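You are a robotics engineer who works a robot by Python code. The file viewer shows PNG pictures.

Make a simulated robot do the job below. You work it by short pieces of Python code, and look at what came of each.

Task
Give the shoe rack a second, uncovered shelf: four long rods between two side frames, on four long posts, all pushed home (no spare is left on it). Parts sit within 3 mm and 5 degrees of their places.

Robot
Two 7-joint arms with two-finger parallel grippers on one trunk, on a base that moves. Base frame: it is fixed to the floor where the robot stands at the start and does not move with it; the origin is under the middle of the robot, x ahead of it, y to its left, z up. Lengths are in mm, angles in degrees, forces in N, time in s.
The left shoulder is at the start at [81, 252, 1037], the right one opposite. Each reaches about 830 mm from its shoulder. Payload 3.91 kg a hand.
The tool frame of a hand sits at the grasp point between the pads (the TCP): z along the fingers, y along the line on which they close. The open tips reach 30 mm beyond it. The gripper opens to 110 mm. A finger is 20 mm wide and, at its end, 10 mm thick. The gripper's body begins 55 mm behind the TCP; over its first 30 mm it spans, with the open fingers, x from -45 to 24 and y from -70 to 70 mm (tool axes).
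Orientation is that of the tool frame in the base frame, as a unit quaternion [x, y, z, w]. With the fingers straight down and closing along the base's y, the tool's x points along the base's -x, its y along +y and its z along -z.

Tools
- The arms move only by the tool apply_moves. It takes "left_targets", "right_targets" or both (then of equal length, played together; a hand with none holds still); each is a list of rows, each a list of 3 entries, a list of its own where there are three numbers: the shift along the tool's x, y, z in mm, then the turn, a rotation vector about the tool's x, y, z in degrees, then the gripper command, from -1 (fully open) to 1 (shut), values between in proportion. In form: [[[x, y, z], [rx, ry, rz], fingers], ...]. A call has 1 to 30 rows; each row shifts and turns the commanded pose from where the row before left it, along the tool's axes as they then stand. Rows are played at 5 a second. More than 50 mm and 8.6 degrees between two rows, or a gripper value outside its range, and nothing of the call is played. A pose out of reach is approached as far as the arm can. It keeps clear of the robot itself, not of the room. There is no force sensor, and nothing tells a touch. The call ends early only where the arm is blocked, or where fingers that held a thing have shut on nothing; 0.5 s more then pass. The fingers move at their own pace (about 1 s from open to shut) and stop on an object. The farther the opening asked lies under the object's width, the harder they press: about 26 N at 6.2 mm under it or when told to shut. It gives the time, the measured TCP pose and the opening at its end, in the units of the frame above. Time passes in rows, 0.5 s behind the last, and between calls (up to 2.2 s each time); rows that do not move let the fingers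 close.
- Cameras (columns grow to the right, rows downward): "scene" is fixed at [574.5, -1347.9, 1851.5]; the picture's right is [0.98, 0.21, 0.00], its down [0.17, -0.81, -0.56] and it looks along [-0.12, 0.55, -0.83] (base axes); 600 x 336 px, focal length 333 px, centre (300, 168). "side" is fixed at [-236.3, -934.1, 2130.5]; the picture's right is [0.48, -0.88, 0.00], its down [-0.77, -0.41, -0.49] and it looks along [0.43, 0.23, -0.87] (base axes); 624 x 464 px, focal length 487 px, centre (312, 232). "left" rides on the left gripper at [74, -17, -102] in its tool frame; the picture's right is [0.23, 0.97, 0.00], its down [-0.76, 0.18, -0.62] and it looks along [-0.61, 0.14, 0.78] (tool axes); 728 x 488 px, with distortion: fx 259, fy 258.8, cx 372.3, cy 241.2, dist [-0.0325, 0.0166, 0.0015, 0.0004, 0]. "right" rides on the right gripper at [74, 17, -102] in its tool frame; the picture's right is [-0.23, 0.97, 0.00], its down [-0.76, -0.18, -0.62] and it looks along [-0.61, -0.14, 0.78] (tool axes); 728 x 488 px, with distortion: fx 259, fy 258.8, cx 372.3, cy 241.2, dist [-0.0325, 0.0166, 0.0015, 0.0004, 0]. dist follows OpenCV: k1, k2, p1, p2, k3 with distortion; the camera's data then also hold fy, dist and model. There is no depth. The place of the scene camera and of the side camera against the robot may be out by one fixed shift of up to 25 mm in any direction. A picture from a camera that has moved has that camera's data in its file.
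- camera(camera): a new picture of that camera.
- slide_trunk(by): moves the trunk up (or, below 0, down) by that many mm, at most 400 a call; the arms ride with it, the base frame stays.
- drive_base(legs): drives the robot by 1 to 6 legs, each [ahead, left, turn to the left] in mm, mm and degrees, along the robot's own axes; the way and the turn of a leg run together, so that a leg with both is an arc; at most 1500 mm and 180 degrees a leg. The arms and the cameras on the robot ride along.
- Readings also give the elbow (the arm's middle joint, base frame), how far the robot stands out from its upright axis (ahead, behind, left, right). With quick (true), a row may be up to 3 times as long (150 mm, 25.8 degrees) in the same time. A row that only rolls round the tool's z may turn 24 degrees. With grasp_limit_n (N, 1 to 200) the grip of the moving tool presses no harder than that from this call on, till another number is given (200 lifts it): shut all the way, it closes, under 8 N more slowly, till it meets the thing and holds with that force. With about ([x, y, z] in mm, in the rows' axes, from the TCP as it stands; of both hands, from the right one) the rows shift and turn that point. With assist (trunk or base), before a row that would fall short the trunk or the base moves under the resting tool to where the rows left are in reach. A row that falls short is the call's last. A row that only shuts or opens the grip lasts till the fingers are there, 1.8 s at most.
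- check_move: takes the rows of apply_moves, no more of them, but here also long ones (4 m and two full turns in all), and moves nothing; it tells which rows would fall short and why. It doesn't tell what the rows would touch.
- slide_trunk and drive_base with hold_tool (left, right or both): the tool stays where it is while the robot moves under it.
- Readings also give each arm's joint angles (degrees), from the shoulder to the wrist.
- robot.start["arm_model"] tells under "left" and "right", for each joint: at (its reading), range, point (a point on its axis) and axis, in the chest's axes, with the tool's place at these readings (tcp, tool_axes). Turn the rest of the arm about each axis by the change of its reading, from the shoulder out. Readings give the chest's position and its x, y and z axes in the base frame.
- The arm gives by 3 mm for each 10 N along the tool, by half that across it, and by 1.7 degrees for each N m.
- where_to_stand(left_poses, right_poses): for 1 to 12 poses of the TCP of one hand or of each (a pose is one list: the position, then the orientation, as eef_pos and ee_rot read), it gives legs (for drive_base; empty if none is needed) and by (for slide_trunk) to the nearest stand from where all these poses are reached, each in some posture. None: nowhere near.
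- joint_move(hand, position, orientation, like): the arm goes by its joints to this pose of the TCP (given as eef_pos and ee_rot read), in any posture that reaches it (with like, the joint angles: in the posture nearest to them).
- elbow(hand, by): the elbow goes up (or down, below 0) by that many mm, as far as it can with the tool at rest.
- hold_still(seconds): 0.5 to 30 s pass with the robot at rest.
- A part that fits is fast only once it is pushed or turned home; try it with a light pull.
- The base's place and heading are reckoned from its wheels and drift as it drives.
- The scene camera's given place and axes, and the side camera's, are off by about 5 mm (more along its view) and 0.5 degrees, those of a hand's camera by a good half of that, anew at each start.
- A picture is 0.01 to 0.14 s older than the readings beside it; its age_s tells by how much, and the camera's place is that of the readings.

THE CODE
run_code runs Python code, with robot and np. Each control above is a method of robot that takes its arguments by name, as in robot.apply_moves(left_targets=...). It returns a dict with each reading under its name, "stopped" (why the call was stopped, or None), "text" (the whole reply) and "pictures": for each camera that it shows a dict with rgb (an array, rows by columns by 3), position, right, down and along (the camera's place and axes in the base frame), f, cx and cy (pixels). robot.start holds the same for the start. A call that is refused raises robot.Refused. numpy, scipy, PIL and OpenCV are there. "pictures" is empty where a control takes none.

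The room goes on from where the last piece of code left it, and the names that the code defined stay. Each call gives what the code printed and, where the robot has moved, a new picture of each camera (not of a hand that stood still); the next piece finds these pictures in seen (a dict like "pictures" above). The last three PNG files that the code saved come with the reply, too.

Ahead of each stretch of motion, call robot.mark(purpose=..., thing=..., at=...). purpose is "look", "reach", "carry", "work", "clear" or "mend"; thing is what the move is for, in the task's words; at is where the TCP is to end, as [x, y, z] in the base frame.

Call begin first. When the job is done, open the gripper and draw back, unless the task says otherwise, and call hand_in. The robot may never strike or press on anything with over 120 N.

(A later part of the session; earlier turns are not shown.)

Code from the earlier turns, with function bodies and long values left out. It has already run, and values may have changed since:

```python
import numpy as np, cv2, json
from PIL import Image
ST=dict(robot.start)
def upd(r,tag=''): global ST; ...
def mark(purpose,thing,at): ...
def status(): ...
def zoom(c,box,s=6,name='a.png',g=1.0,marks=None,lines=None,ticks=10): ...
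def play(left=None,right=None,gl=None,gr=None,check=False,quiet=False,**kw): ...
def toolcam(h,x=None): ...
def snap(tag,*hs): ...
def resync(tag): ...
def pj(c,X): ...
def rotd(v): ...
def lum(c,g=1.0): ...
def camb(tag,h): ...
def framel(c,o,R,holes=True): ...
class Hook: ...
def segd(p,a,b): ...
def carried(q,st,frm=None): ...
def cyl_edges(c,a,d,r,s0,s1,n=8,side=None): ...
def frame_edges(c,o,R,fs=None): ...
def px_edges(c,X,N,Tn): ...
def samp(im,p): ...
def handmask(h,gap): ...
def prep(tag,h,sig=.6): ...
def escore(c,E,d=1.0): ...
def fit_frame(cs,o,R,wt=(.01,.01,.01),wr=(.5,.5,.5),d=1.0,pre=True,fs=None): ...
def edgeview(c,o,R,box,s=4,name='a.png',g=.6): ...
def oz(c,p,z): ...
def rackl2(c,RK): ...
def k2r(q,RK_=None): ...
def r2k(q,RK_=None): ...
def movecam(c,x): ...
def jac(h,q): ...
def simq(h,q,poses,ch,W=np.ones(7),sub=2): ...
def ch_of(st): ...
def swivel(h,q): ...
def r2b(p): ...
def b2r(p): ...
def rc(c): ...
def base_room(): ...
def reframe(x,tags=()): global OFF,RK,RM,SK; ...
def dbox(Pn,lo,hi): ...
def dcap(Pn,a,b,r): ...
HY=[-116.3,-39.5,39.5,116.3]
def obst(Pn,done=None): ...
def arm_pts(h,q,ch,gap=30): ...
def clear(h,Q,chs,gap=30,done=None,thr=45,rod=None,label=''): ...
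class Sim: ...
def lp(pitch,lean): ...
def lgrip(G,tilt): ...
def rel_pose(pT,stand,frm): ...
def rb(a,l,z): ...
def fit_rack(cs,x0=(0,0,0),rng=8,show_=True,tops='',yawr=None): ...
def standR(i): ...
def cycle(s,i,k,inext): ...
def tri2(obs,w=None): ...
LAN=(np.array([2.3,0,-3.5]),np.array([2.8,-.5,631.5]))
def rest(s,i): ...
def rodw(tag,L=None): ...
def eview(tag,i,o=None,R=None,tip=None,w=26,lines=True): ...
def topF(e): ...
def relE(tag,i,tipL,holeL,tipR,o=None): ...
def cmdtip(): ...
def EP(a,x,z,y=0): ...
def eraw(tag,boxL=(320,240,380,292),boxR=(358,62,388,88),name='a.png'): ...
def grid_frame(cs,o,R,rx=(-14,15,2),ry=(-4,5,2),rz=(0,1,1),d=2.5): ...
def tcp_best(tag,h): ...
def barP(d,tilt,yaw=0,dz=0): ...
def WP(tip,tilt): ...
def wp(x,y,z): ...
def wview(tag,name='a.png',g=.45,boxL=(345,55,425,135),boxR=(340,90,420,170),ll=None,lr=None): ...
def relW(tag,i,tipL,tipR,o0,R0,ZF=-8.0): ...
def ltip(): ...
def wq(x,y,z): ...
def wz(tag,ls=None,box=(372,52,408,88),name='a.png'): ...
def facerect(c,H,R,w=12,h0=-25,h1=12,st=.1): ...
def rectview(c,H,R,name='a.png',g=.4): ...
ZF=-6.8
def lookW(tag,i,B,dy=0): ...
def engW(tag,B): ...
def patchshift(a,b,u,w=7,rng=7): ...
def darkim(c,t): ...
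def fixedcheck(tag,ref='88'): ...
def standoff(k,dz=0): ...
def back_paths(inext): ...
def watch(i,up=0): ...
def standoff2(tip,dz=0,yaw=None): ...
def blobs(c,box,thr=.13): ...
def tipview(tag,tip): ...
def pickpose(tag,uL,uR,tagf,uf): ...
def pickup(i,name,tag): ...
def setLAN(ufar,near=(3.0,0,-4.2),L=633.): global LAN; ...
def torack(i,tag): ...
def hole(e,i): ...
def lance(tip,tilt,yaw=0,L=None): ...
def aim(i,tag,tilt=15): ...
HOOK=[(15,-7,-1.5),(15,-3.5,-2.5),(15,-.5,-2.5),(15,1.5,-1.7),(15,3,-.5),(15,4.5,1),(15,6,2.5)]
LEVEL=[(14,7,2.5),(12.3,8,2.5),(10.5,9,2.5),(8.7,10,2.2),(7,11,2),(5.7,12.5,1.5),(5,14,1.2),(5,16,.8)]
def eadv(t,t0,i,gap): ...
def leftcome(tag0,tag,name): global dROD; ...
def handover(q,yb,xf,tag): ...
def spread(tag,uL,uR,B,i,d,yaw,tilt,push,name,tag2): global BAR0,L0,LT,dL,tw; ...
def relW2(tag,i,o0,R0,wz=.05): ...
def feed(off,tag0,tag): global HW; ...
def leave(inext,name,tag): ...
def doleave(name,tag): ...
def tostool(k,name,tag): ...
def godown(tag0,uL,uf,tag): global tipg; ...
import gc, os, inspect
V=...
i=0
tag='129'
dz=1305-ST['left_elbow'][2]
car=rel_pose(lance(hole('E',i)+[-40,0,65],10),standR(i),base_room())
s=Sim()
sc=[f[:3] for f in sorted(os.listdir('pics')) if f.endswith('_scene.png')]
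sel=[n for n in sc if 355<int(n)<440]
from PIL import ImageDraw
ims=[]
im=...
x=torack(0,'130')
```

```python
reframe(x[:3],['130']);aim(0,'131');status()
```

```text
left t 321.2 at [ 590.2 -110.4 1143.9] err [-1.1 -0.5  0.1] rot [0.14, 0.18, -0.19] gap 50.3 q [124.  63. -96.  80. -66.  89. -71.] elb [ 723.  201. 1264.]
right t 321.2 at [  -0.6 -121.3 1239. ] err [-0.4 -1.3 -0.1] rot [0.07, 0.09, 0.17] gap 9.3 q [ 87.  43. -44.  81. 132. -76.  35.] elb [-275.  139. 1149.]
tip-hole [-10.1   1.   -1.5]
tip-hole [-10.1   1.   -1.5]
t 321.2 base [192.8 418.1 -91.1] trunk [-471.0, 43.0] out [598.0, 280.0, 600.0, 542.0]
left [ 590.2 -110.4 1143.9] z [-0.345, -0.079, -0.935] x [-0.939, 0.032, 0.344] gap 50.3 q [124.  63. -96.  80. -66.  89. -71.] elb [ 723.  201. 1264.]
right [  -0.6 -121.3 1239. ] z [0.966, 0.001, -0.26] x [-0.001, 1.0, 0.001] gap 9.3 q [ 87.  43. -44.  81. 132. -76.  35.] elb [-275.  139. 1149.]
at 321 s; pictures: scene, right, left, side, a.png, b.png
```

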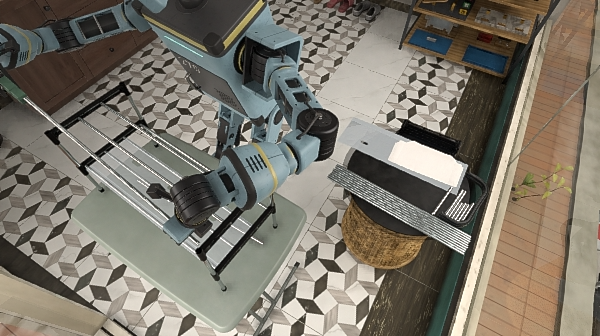

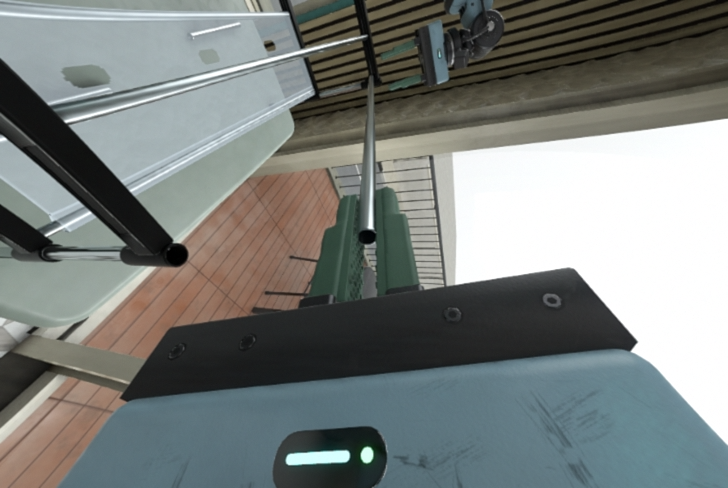

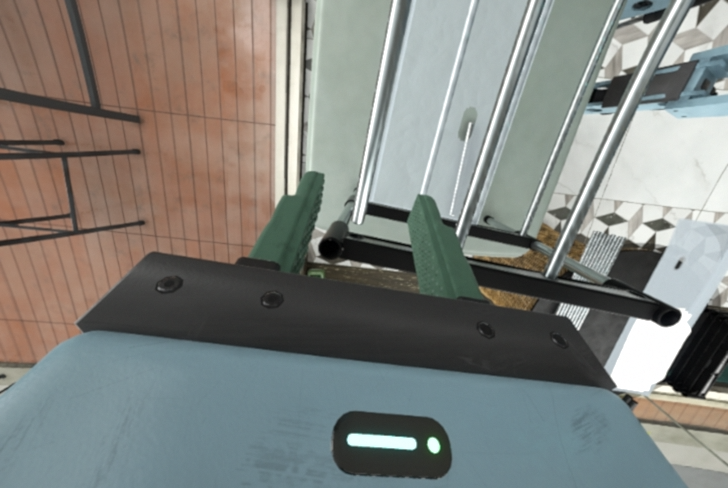

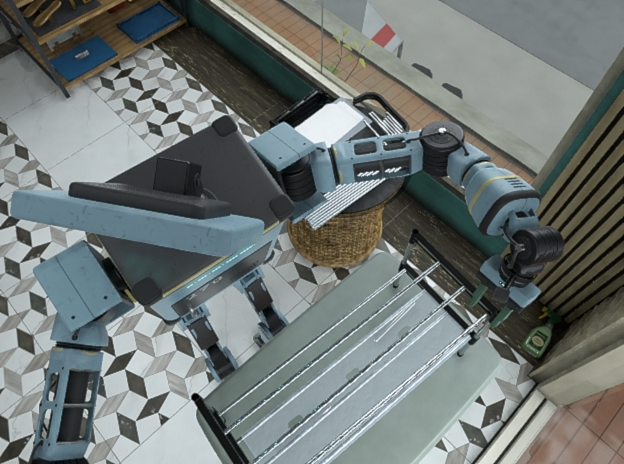

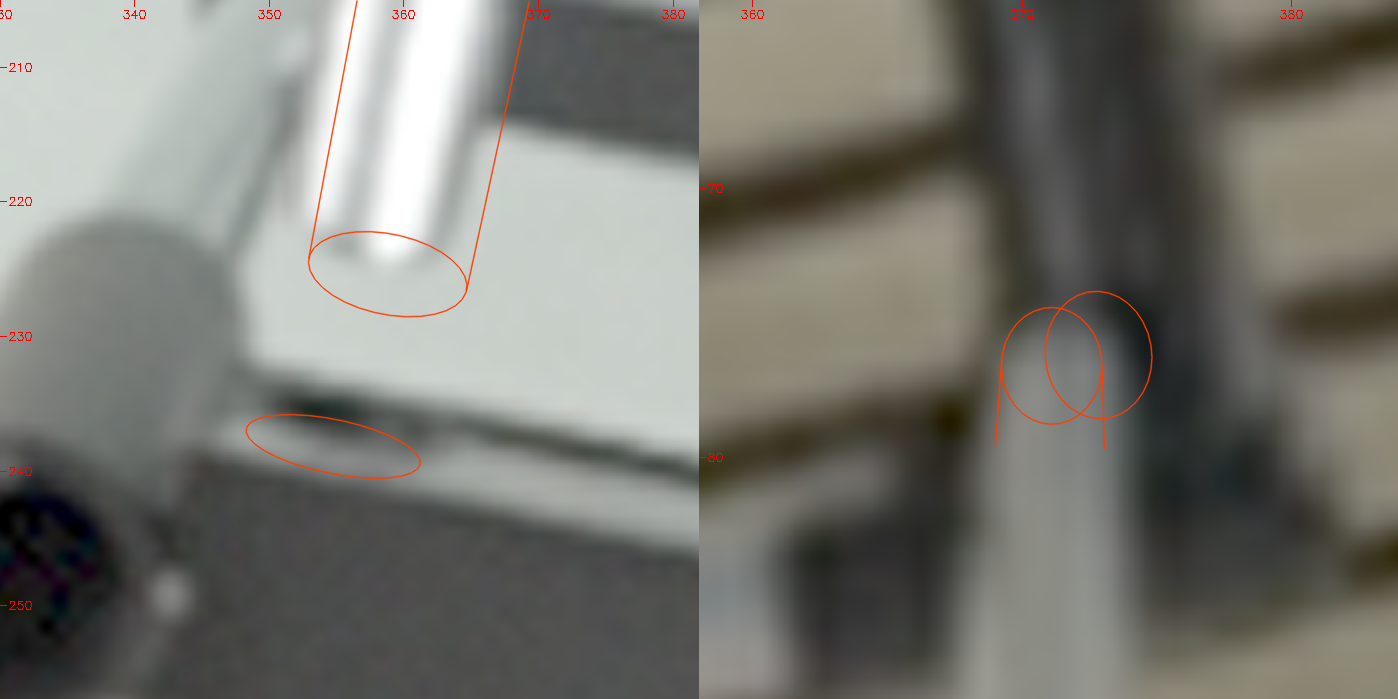

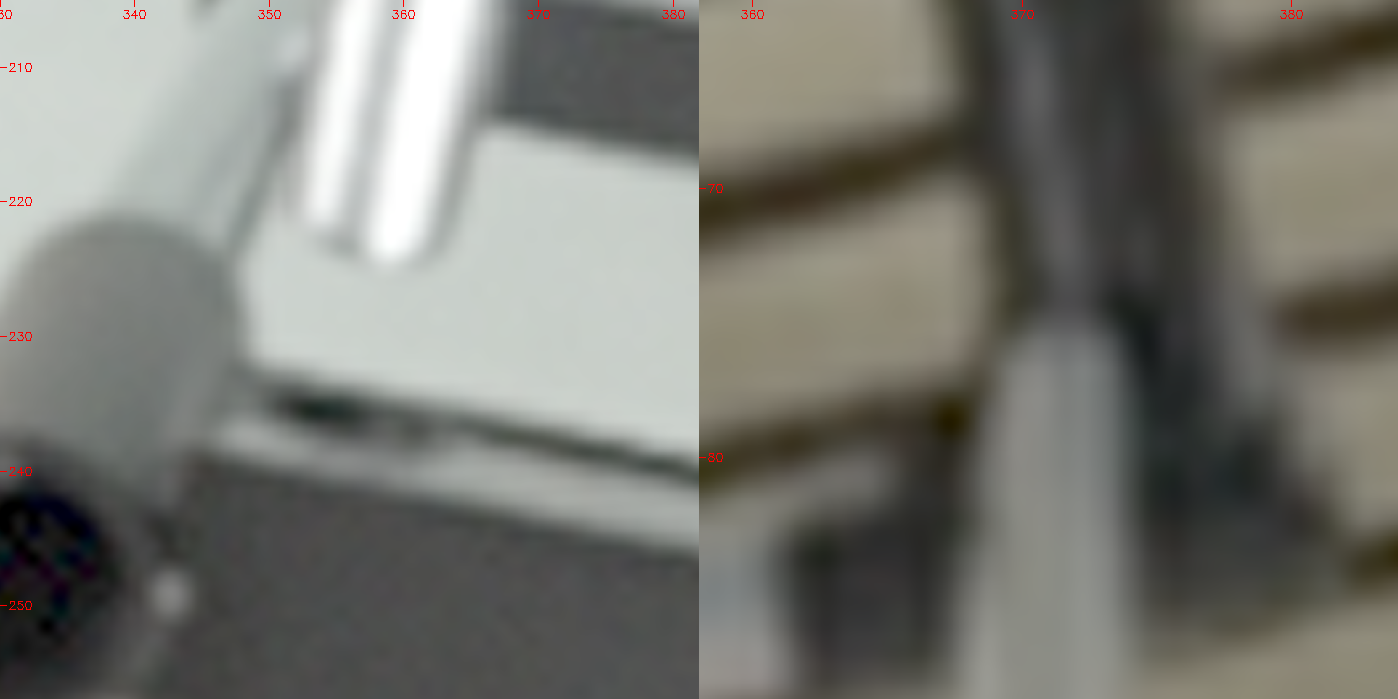

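```python
dE=relE('131',0,(357.7,221.8),(355.4,236.4),(371.6,76.7))
cl=camb('131','left')
a=zoom(cl,(335,212,375,252),20,None,.35);im=lum(cl,1.0)[228:244,342:370];np.set_printoptions(linewidth=220);print((im*(255 if im.max()<2 else 1)).astype(int));Image.fromarray(a).save('a.png')
```

```text
hole px by fit L [355.3 240.1] R [373.1  76.3] [ 0.  -0.3  0.7  0.  -0.   0. ] [ 1.7  0.7  0.4  0.  -0.2 -0. ]
hole [ 615.4 -116.1 1076.5] [0.03, 0.33] tip [ 604.1 -116.5 1075.9] [0.11, 1.07] tip-hole [-11.3  -0.4  -0.7]
[[ 51  50  52  50  51  62 102 144 159 159 159 159 157 158 156 156 154 155 154 154 156 155 154 155 153 153 155 152]
 [ 50  50  51  52  54  64  97 140 158 160 159 158 158 157 157 156 156 154 154 154 154 154 153 155 153 154 154 153]
 [ 48  50  51  52  54  62  94 138 157 161 161 161 159 158 158 157 156 156 154 156 156 155 154 154 153 153 153 152]
 [ 47  49  52  52  51  53  76 114 137 144 151 153 156 158 160 157 158 156 157 156 157 156 155 156 153 154 153 153]
 [ 48  51  53  52  46  40  48  66  80  88  99 115 133 142 148 151 154 157 159 160 159 158 157 156 156 156 155 154]
 [ 47  52  54  51  44  42  41  41  40  41  47  63  77  85  95 108 123 137 144 150 153 153 156 155 155 157 155 154]
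 [ 47  53  54  48  43  46  44  34  24  16  16  19  22  25  36  50  66  79  87  98 110 118 126 136 144 147 149 152]
 [ 48  55  52  45  42  50  50  39  22  12   4   3   4   6  11  19  26  29  36  45  56  63  70  83  94 105 116 127]
 [ 50  55  52  48  57  72  76  65  50  36  22  14  12  10  13  20  26  25  21  24  33  34  30  32  37  46  59  72]
 [ 47  50  47  49  65  85  93  91  78  65  52  42  32  26  25  29  32  30  24  27  39  42  46  38  25  21  20  22]
 [ 38  34  28  30  42  55  68  73  78  78  72  61  55  54  51  48  47  42  40  45  54  63  73  70  61  55  49  39]
 [ 29  24  16  13  17  21  29  38  46  52  53  55  62  64  63  60  60  61  61  69  78  87  93  94  91  89  85  77]
 [ 29  21  14  12  12  13  14  14  18  20  25  31  38  42  45  47  53  63  67  78  85  93  96  97  97 101 100 100]
 [ 27  18  11  13  12  14  14  15  14  13  16  15  18  19  21  25  31  37  43  49  58  65  70  78  86  92  97  98]
 [ 20  14  13  13  13  15  14  16  15  15  16  14  14  16  16  17  17  18  19  20  23  29  34  41  50  58  68  77]
 [ 10  11  13  13  13  14  13  14  16  14  16  16  17  17  15  17  18  18  17  15  15  14  15  16  19  22  29  39]]
at 321 s; pictures: a.png
```

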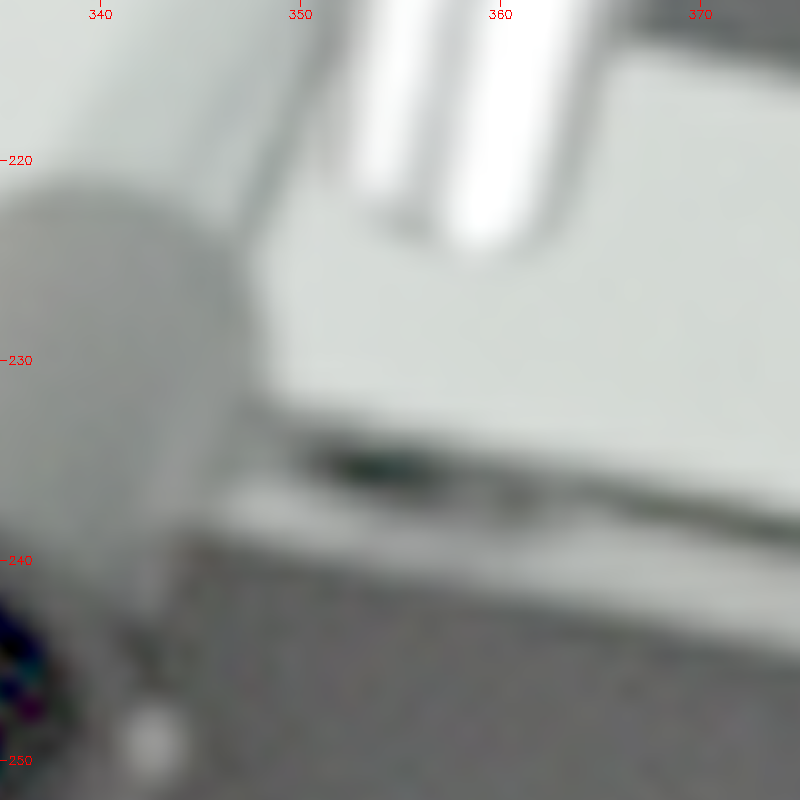

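```python
dE=np.array([-11.3,-.7,-.7]);Hc=cmdtip()-dE
mark('work','third long rod into the east side frame',EP(5,20,0)[0])
play(right=[EP(*a) for a in HOOK])
snap('132','left','right','scene','side');eraw('132',(325,210,385,262),(358,62,388,88));fixedcheck('132','131');eadv('132','131',0,11.3)
```

```text
right t 323.0 at [  16.5 -119.4 1241.2] err [-0.7 -0.1 -1.1] rot [-0.05, 0.25, 0.01] gap 9.3 q [ 88.  42. -44.  82. 131. -74.  37.] elb [-271.  133. 1149.]
scene topNW(1.2,0.2) topSW(1.6,0.1) topNE(-6.7,-9.4) topSE(3.2,0.2) lowNW(0.2,0.1) lowSW(0.3,0.1) lowNE(0.3,-0.1) lowSE(0.6,0.1) footNW(0.0,0.1) footSW(0.0,-0.0) footNE(-0.1,-0.0) footSE(0.0,0.0)
side topNW(1.7,-0.2) topNE(1.2,0.3) topSE(2.2,0.4) lowNW(1.3,0.4) lowNE(0.5,0.2) lowSE(0.6,0.7) footNW(0.8,-4.6) footNE(0.0,-0.1) footSE(0.1,0.0)
rod went 16.8 frame went 2.0 engaged 3.5 west tip [  13.4 -116.1 1242.7]
at 323 s; pictures: scene, right, side, a.png
```

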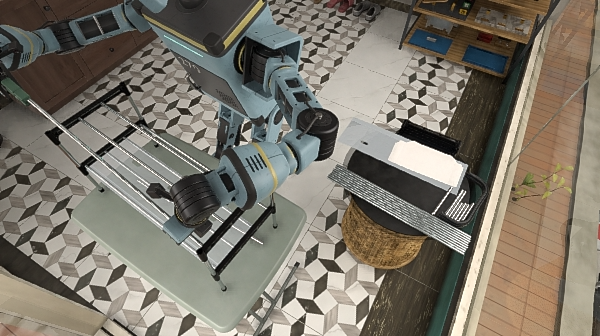

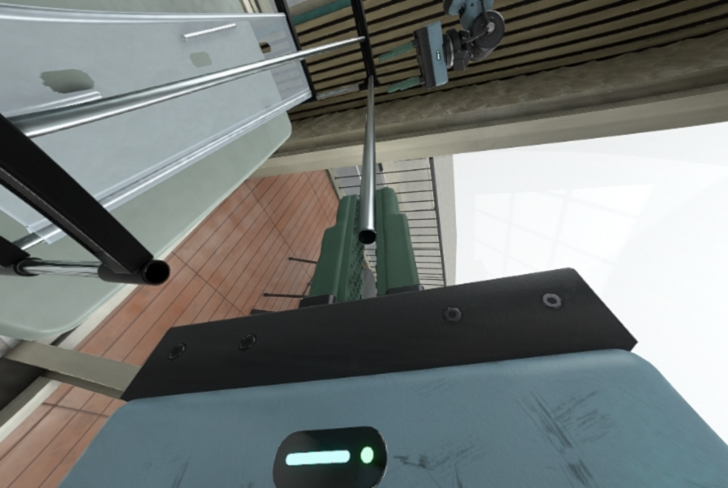

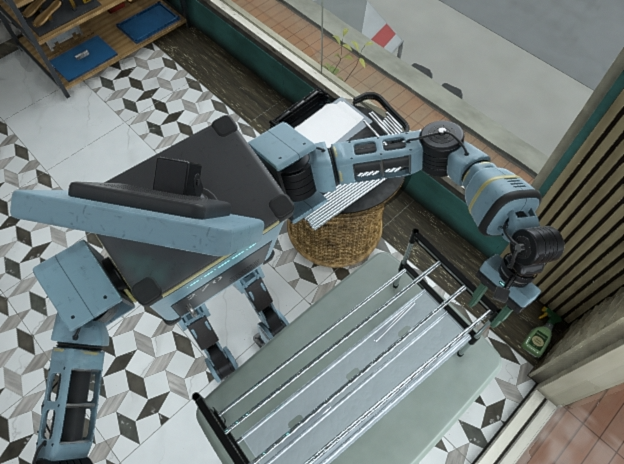

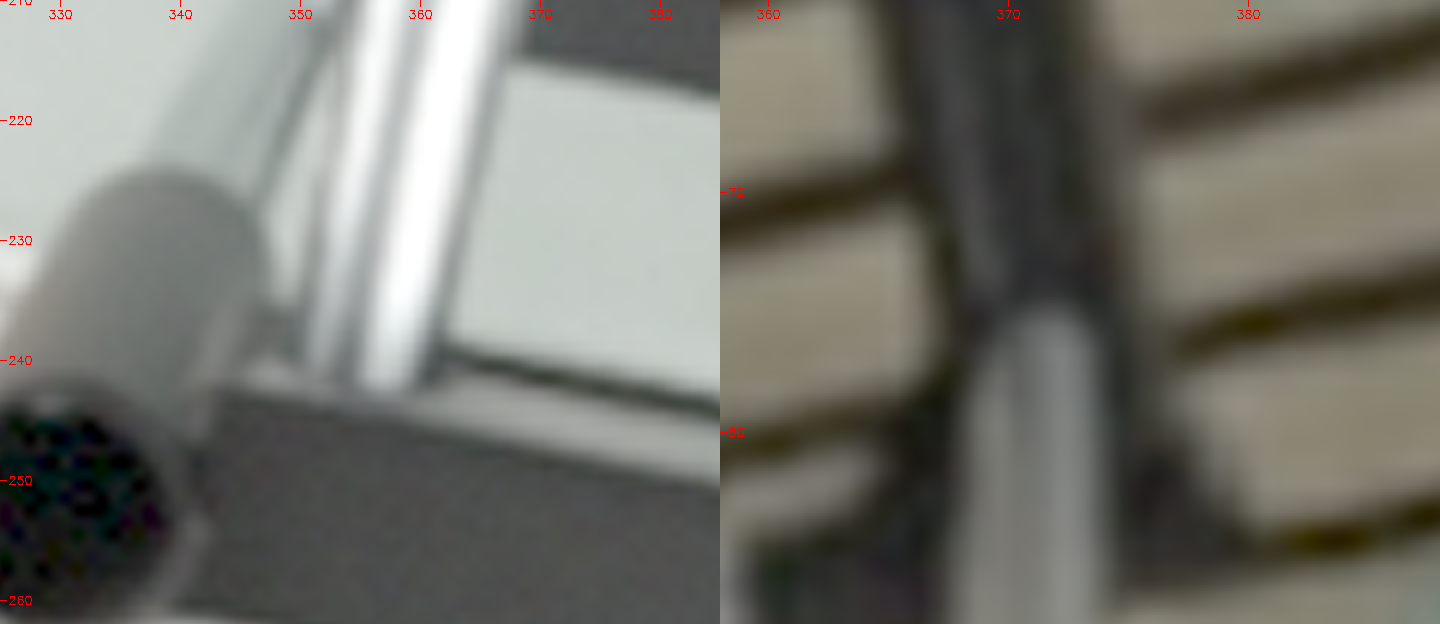

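```python
play(right=[EP(*a) for a in LEVEL])
snap('133','left','right','scene','side');eraw('133',(325,210,385,262),(358,62,388,88));fixedcheck('133','131');eadv('133','131',0,11.3)
```

```text
right t 325.0 at [   7.  -121.  1131.4] err [-0.9 -1.8 -1.2] rot [0.07, -0.2, 0.03] gap 9.4 q [ 70.  42. -40.  81. 138. -70.  19.] elb [-272.  164. 1074.]
scene topNW(1.5,0.2) topSW(3.5,-0.9) topNE(-0.0,0.0) topSE(5.6,0.1) lowNW(0.2,0.2) lowSW(0.3,0.1) lowNE(0.2,-0.2) lowSE(0.7,0.1) footNW(0.0,-0.0) footSW(-0.0,0.0) footNE(0.0,-0.1) footSE(0.0,-0.0)
side topNW(2.0,-0.1) topNE(0.7,0.0) topSE(5.4,0.6) lowNW(1.3,-0.0) lowNE(0.3,0.1) lowSE(0.8,-0.3) footNW(0.6,-5.0) footNE(0.0,0.0) footSE(0.0,-0.1)
rod went 29.1 frame went 6.3 engaged 11.5 west tip [   5.5 -116.  1131.8]
at 325 s; pictures: scene, right, side, a.png
```

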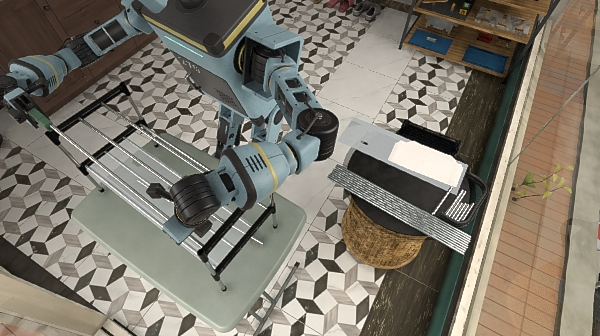

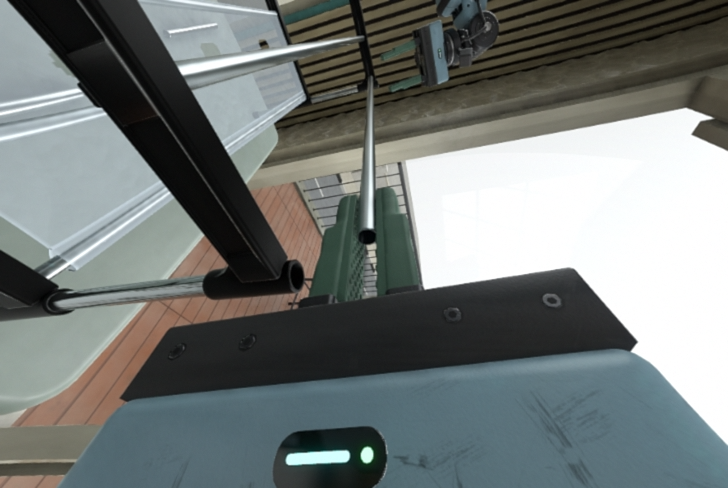

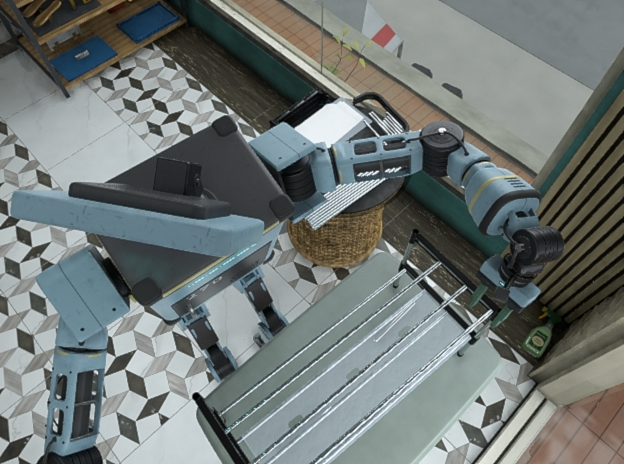

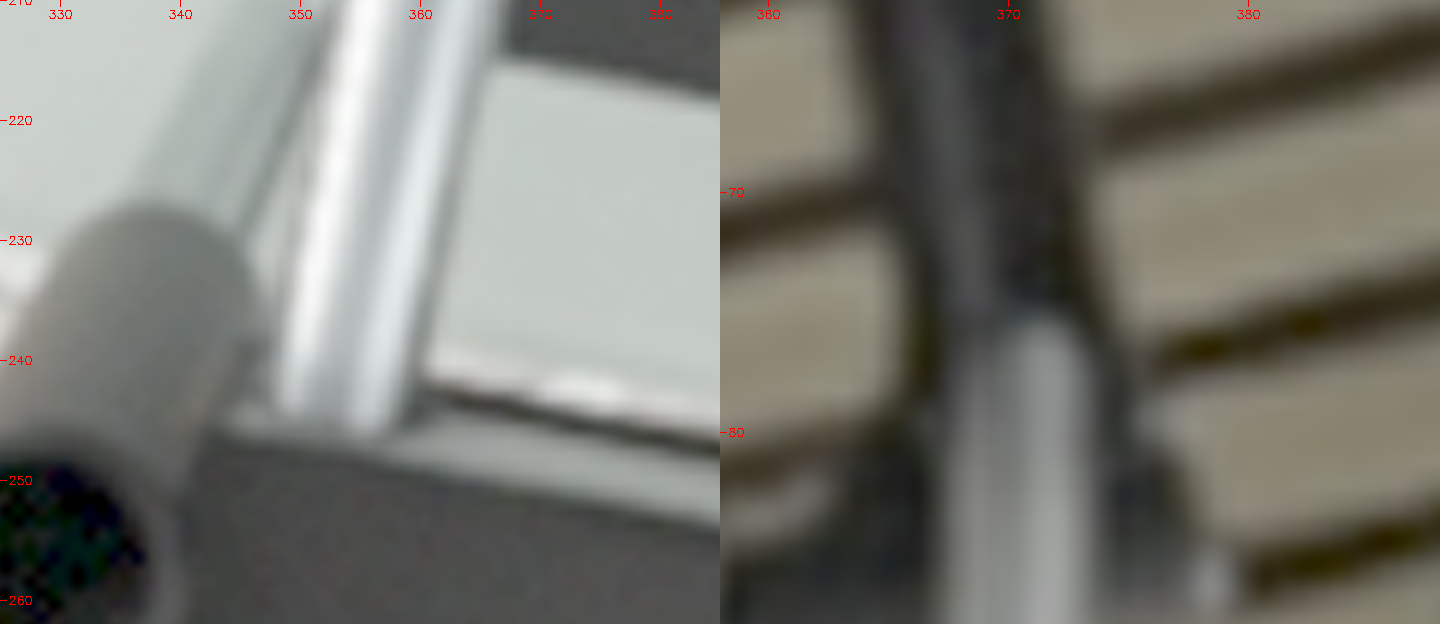

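```python
q=leftcome('133','134','third long rod')
```

```text
left 17 q [114, 19, -92, 84, -64, 43, -34] sw 101 lim [] min|q6| 43 dq 4 {}
left t 328.8 at [ 100.4 -115.6 1135.8] err [-0.1 -1.5 -1.9] rot [0.02, -0.07, 0.25] gap 34.5 q [114.  18. -93.  84. -64.  43. -35.] elb [ 513.   50. 1254.]
rod in left tool [-0.2  2.3 17.9]
at 329 s; pictures: scene, left, side, a.png
```

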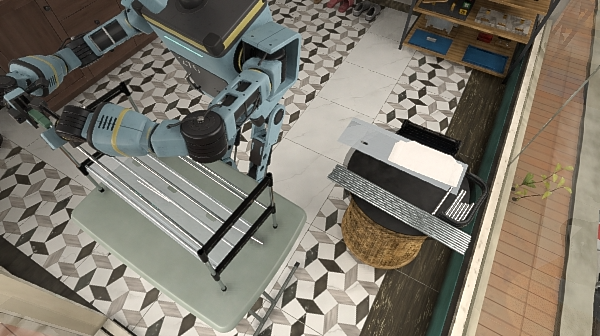

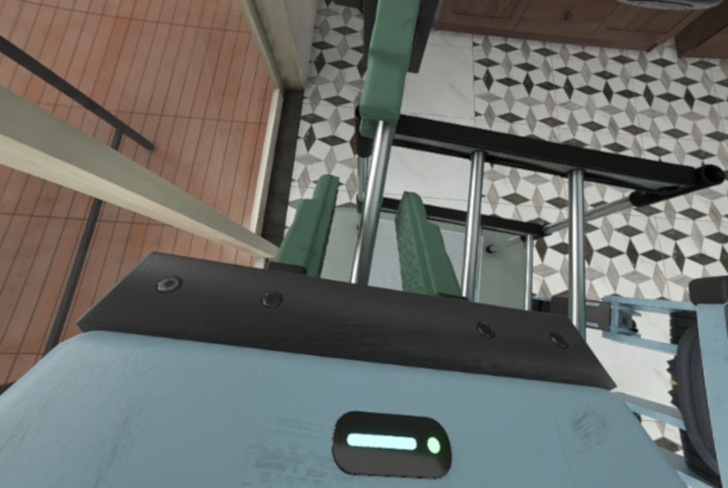

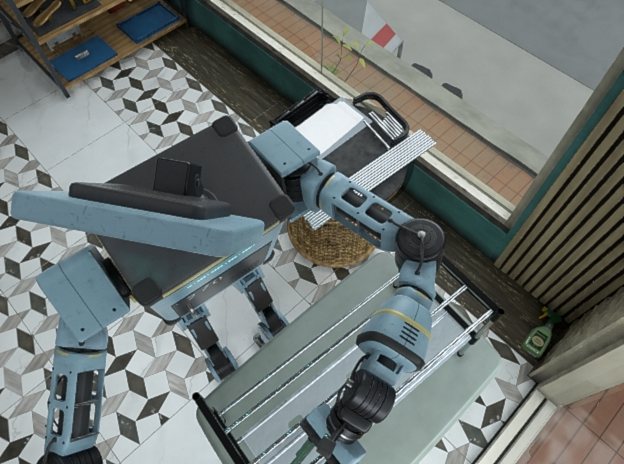

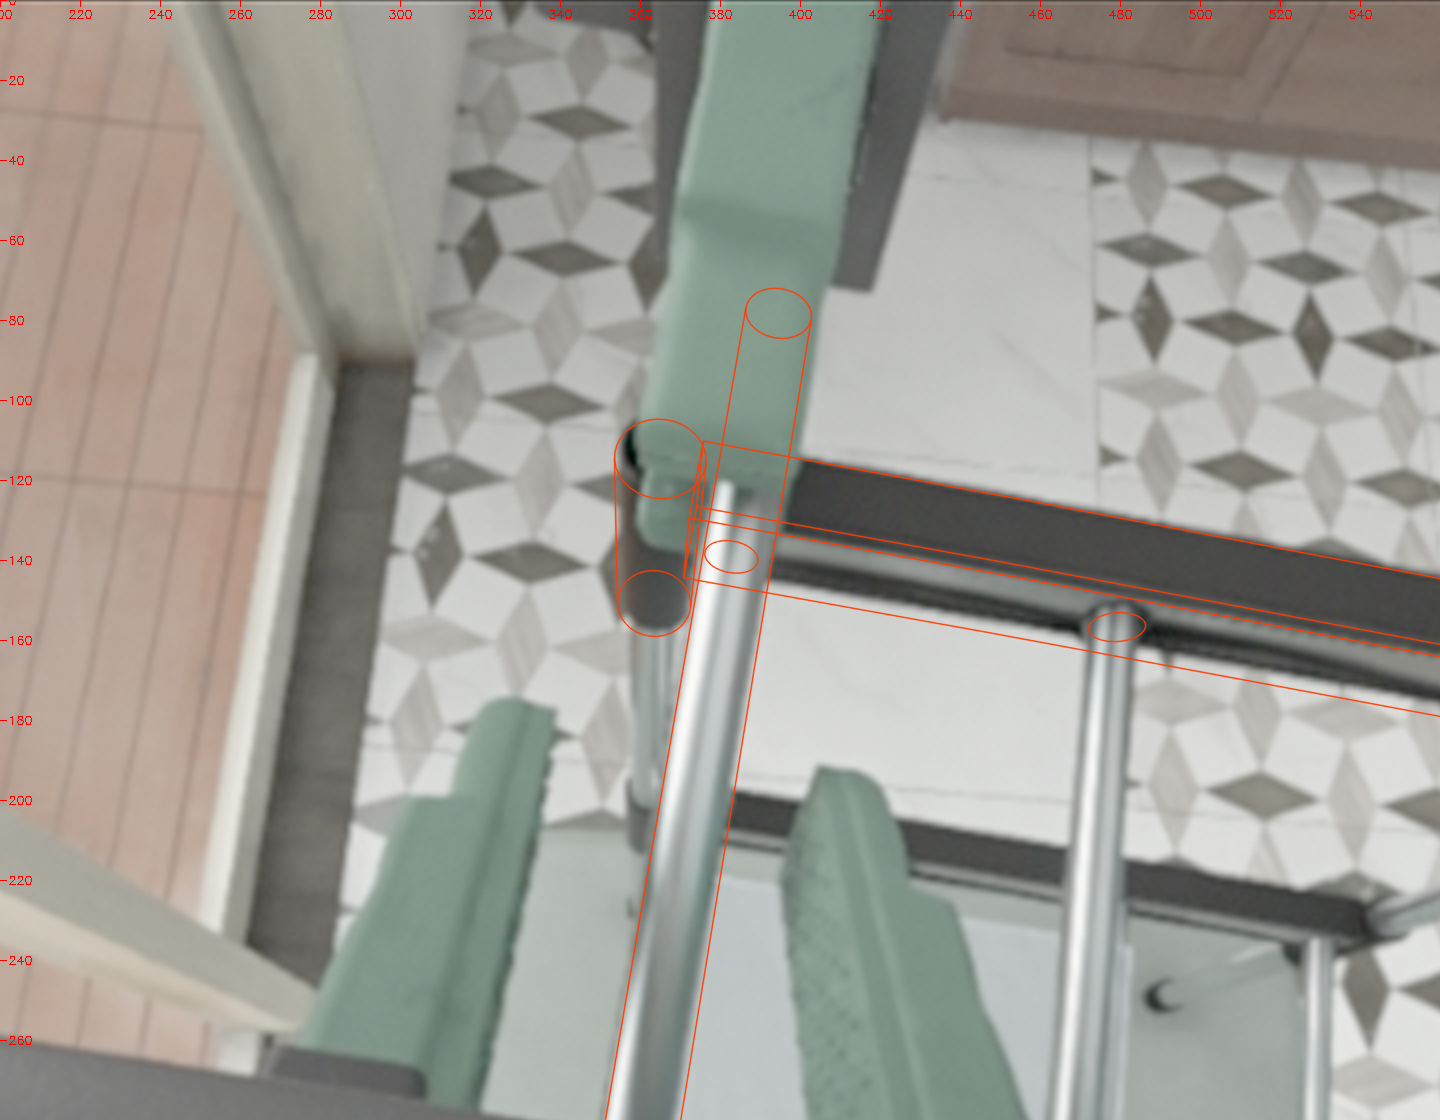

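```python
q[1]=1.8
B=handover(q,-78,0.5,'135');fixedcheck('135','131')
```

```text
left t 330.2 at [  99.  -114.8 1135.8] err [-1.5 -2.5 -1.7] rot [0.13, -0.05, 0.2] gap 8.2 q [114.  18. -93.  84. -64.  43. -35.] elb [ 515.   53. 1252.]
 right 13 q [57, 47, -36, 86, 144, -71, 9] sw 54 lim [] min|q6| 70 dq 3 {'W:finger': (3, 0), 'W:body': (40, 0), 'rod1:finger': (29, 12)}
right t 333.5 at [ -23.7  -78.8 1076.3] err [ 1.3 -0.8  0.3] rot [0.06, 0.25, 0.13] gap 42.3 q [ 56.  46. -35.  86. 143. -71.  10.] elb [-287.  216. 1045.]
W top by left [   1.8    1.6 1078.1] [0.5 0.5 0.1] right tcp [ -24.6  -78.9 1076.3]
scene topNW(1.2,0.1) topSW(8.2,45.8) topNE(2.2,71.1) topSE(5.7,3.0) lowNW(33.1,8.6) lowSW(0.4,0.1) lowNE(0.4,-0.2) lowSE(0.6,0.3) footNW(-57.8,15.7) footSW(-0.0,0.0) footNE(-0.0,-0.0) footSE(0.0,0.0)
side topNW(1.8,-0.1) topNE(-9.9,-4.6) topSE(3.7,-3.6) lowNW(1.3,0.4) lowNE(16.5,-33.5) lowSE(0.9,0.5) footNW(0.8,14.2) footNE(9.5,26.0) footSE(0.1,0.0)
at 334 s; pictures: scene, right, left, side, a.png
```

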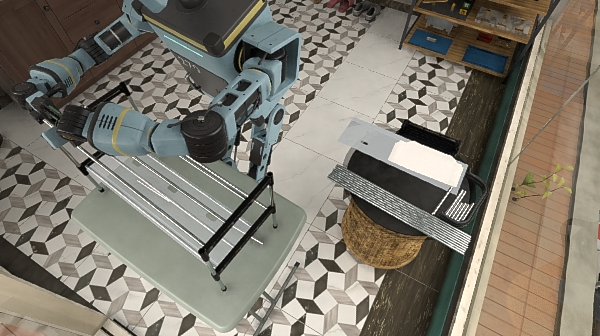

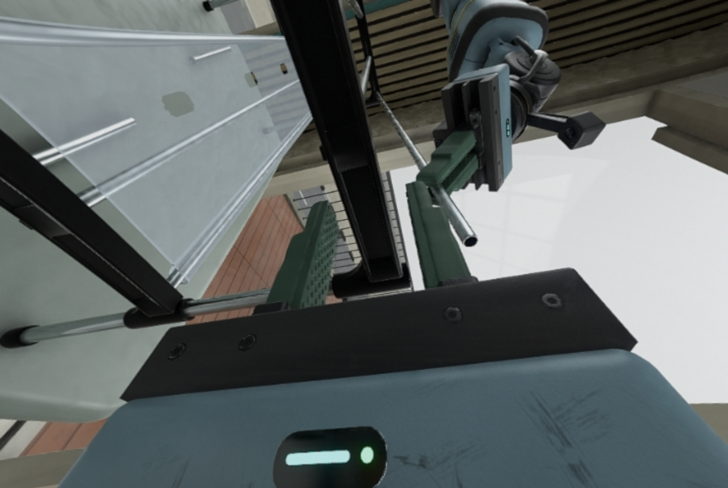

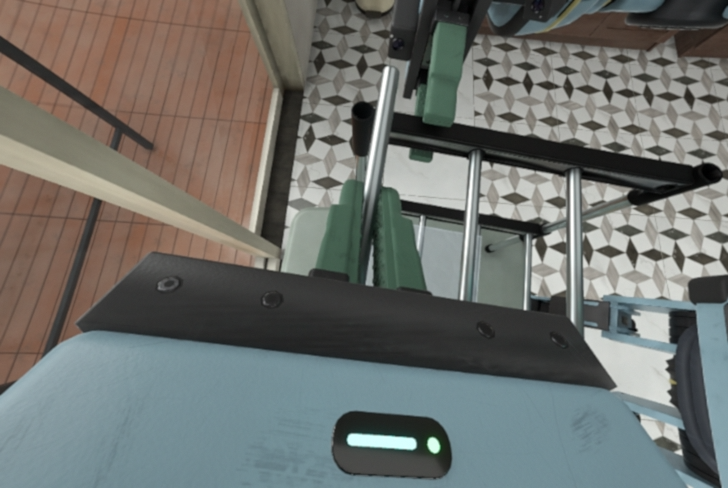

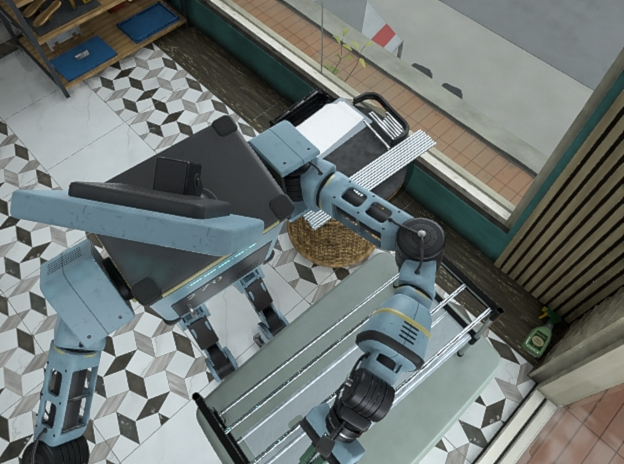

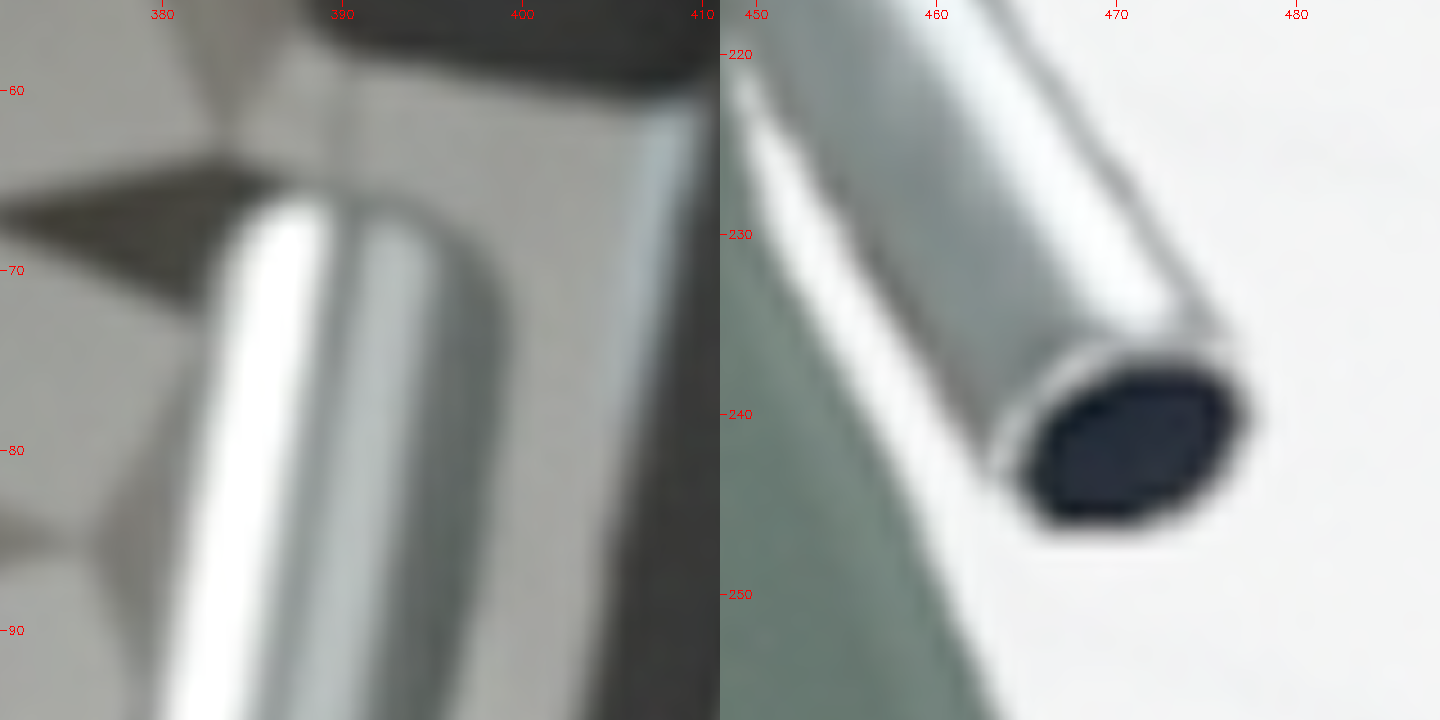

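```python
uL,uR=(390.9,72.0),(470.8,241.7)
t_,e_=tri2([(camb('135','left'),uL),(camb('135','right'),uR)]);H=B[0]+B[1]@[-HY[0],0,ZF];print(t_,e_,H,'overlap',H[0]-t_[0]+2.4)
o,R=topF('W');cr=prep('135','right');Br=fit_frame([cr],B[0]-[0,0,1.5],B[1],wt=(.02,.02,.002),wr=(.5,.5,3));print(Br[0],np.round(Br[2],1))
zoom(cr,(240,0,480,320),4,'a.png',.4,lines=framel(cr,Br[0],Br[1]),ticks=20)
print(R,B[1])
```

```text
[   2.6 -115.4 1131.5] [0.37, 0.37] [   9.6 -114.6 1078.4] overlap 9.404511971396394
[  -3.     4.  1076.1] [-4.8  2.3 -0.5  0.4 -0.4  0.1]
[[-0.  0. -1.]
 [-1.  0. -0.]
 [-0.  1. -0.]] [[ 0. -0. -1.]
 [-1.  0. -0.]
 [ 0.  1. -0.]]
at 334 s; pictures: a.png
```

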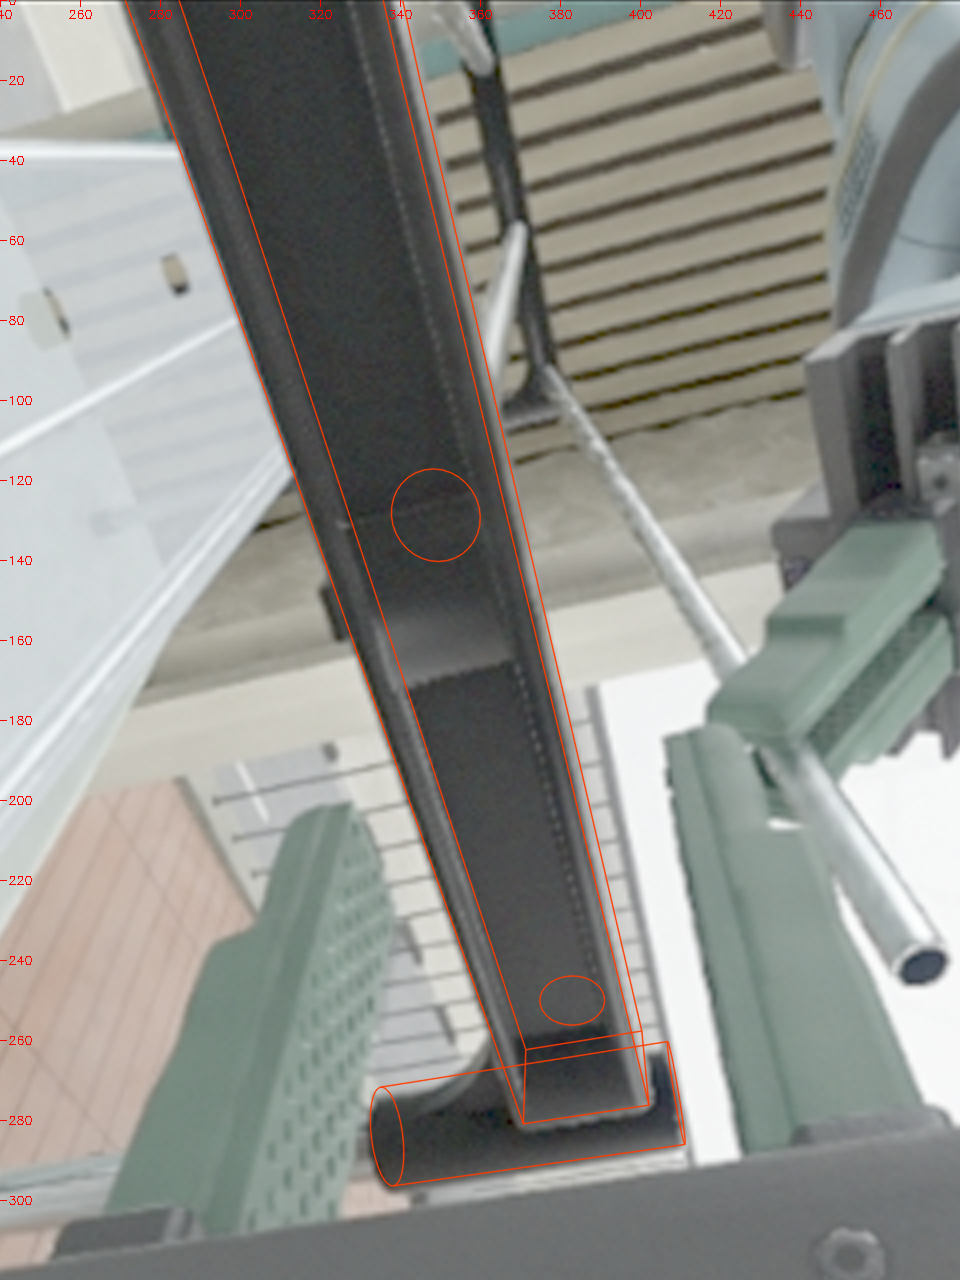

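```python
d,yaw,tilt=6.8,-3.4,.8
spread('135',uL,uR,B,0,d,yaw,tilt,2,'third long rod','136')
o,R=topF('W');R0=rotd([0,0,yaw+.5])@rotd([0,-tilt,0])@R
dW,B=relW2('136',0,o+[1.2-d+78*.059,1.6,1.5],R0)
cl=camb('136','left');zoom(cl,(330,40,728,240),4,'b.png',.5,lines=framel(cl,B[0],B[1]),ticks=20)
```

```text
tip [   2.6 -115.4 1131.5] [0.37, 0.37] in left tool [58.9 -0.4 79.2] hole [   9.6 -114.6 1078.4] overlap 9.404511971396394
right t 334.5 at [ -24.1  -78.2 1075.4] err [ 0.9 -0.2 -0.6] rot [0.28, -0.17, 0.01] gap 21.6 q [ 56.  46. -35.  86. 143. -71.  10.] elb [-292.  220. 1045.]
left t 336.4 at [  99.4 -111.7 1104.2] err [-0.5 -0.1 -2.1] rot [-0.11, -0.2, -0.01] gap 8.3 q [113.  17. -96.  84. -66.  42. -34.] elb [ 506.   50. 1250.]
right t 336.4 at [ -30.9  -77.  1076.1] err [ 0.9 -0.4 -0.4] rot [0.28, 0.26, 0.22] gap 21.2 q [ 54.  48. -34.  89. 144. -67.   9.] elb [-301.  229. 1043.]
scene topNW(2.9,1.3) topSW(9.4,-33.6) topNE(0.1,-0.6) topSE(1.1,-0.6) lowNW(-0.7,-6.7) lowSW(-1.1,0.4) lowNE(0.6,0.2) lowSE(-0.9,0.2) footNW(-3.1,-8.0) footSW(-0.1,0.0) footNE(-0.0,0.1) footSE(-0.0,-0.0)
side topNW(5.6,1.0) topNE(-16.8,-7.1) topSE(0.7,-1.1) lowNW(2.3,-3.3) lowNE(-17.0,-6.9) lowSE(-0.7,0.0) footNW(1.0,-3.3) footNE(-15.5,-9.5) footSE(0.0,-0.0)
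frame [  -1.2    2.7 1076.7] [ 0.2 -0.1  0.3] tip [   1.4 -113.6 1092.8] hole [  -0.4 -113.8 1077.3] tip-hole [ 1.8  0.2 15.5] hole in right tool [-35.3   0.3  32.6]
at 336 s; pictures: scene, right, left, side, a.png, b.png
```

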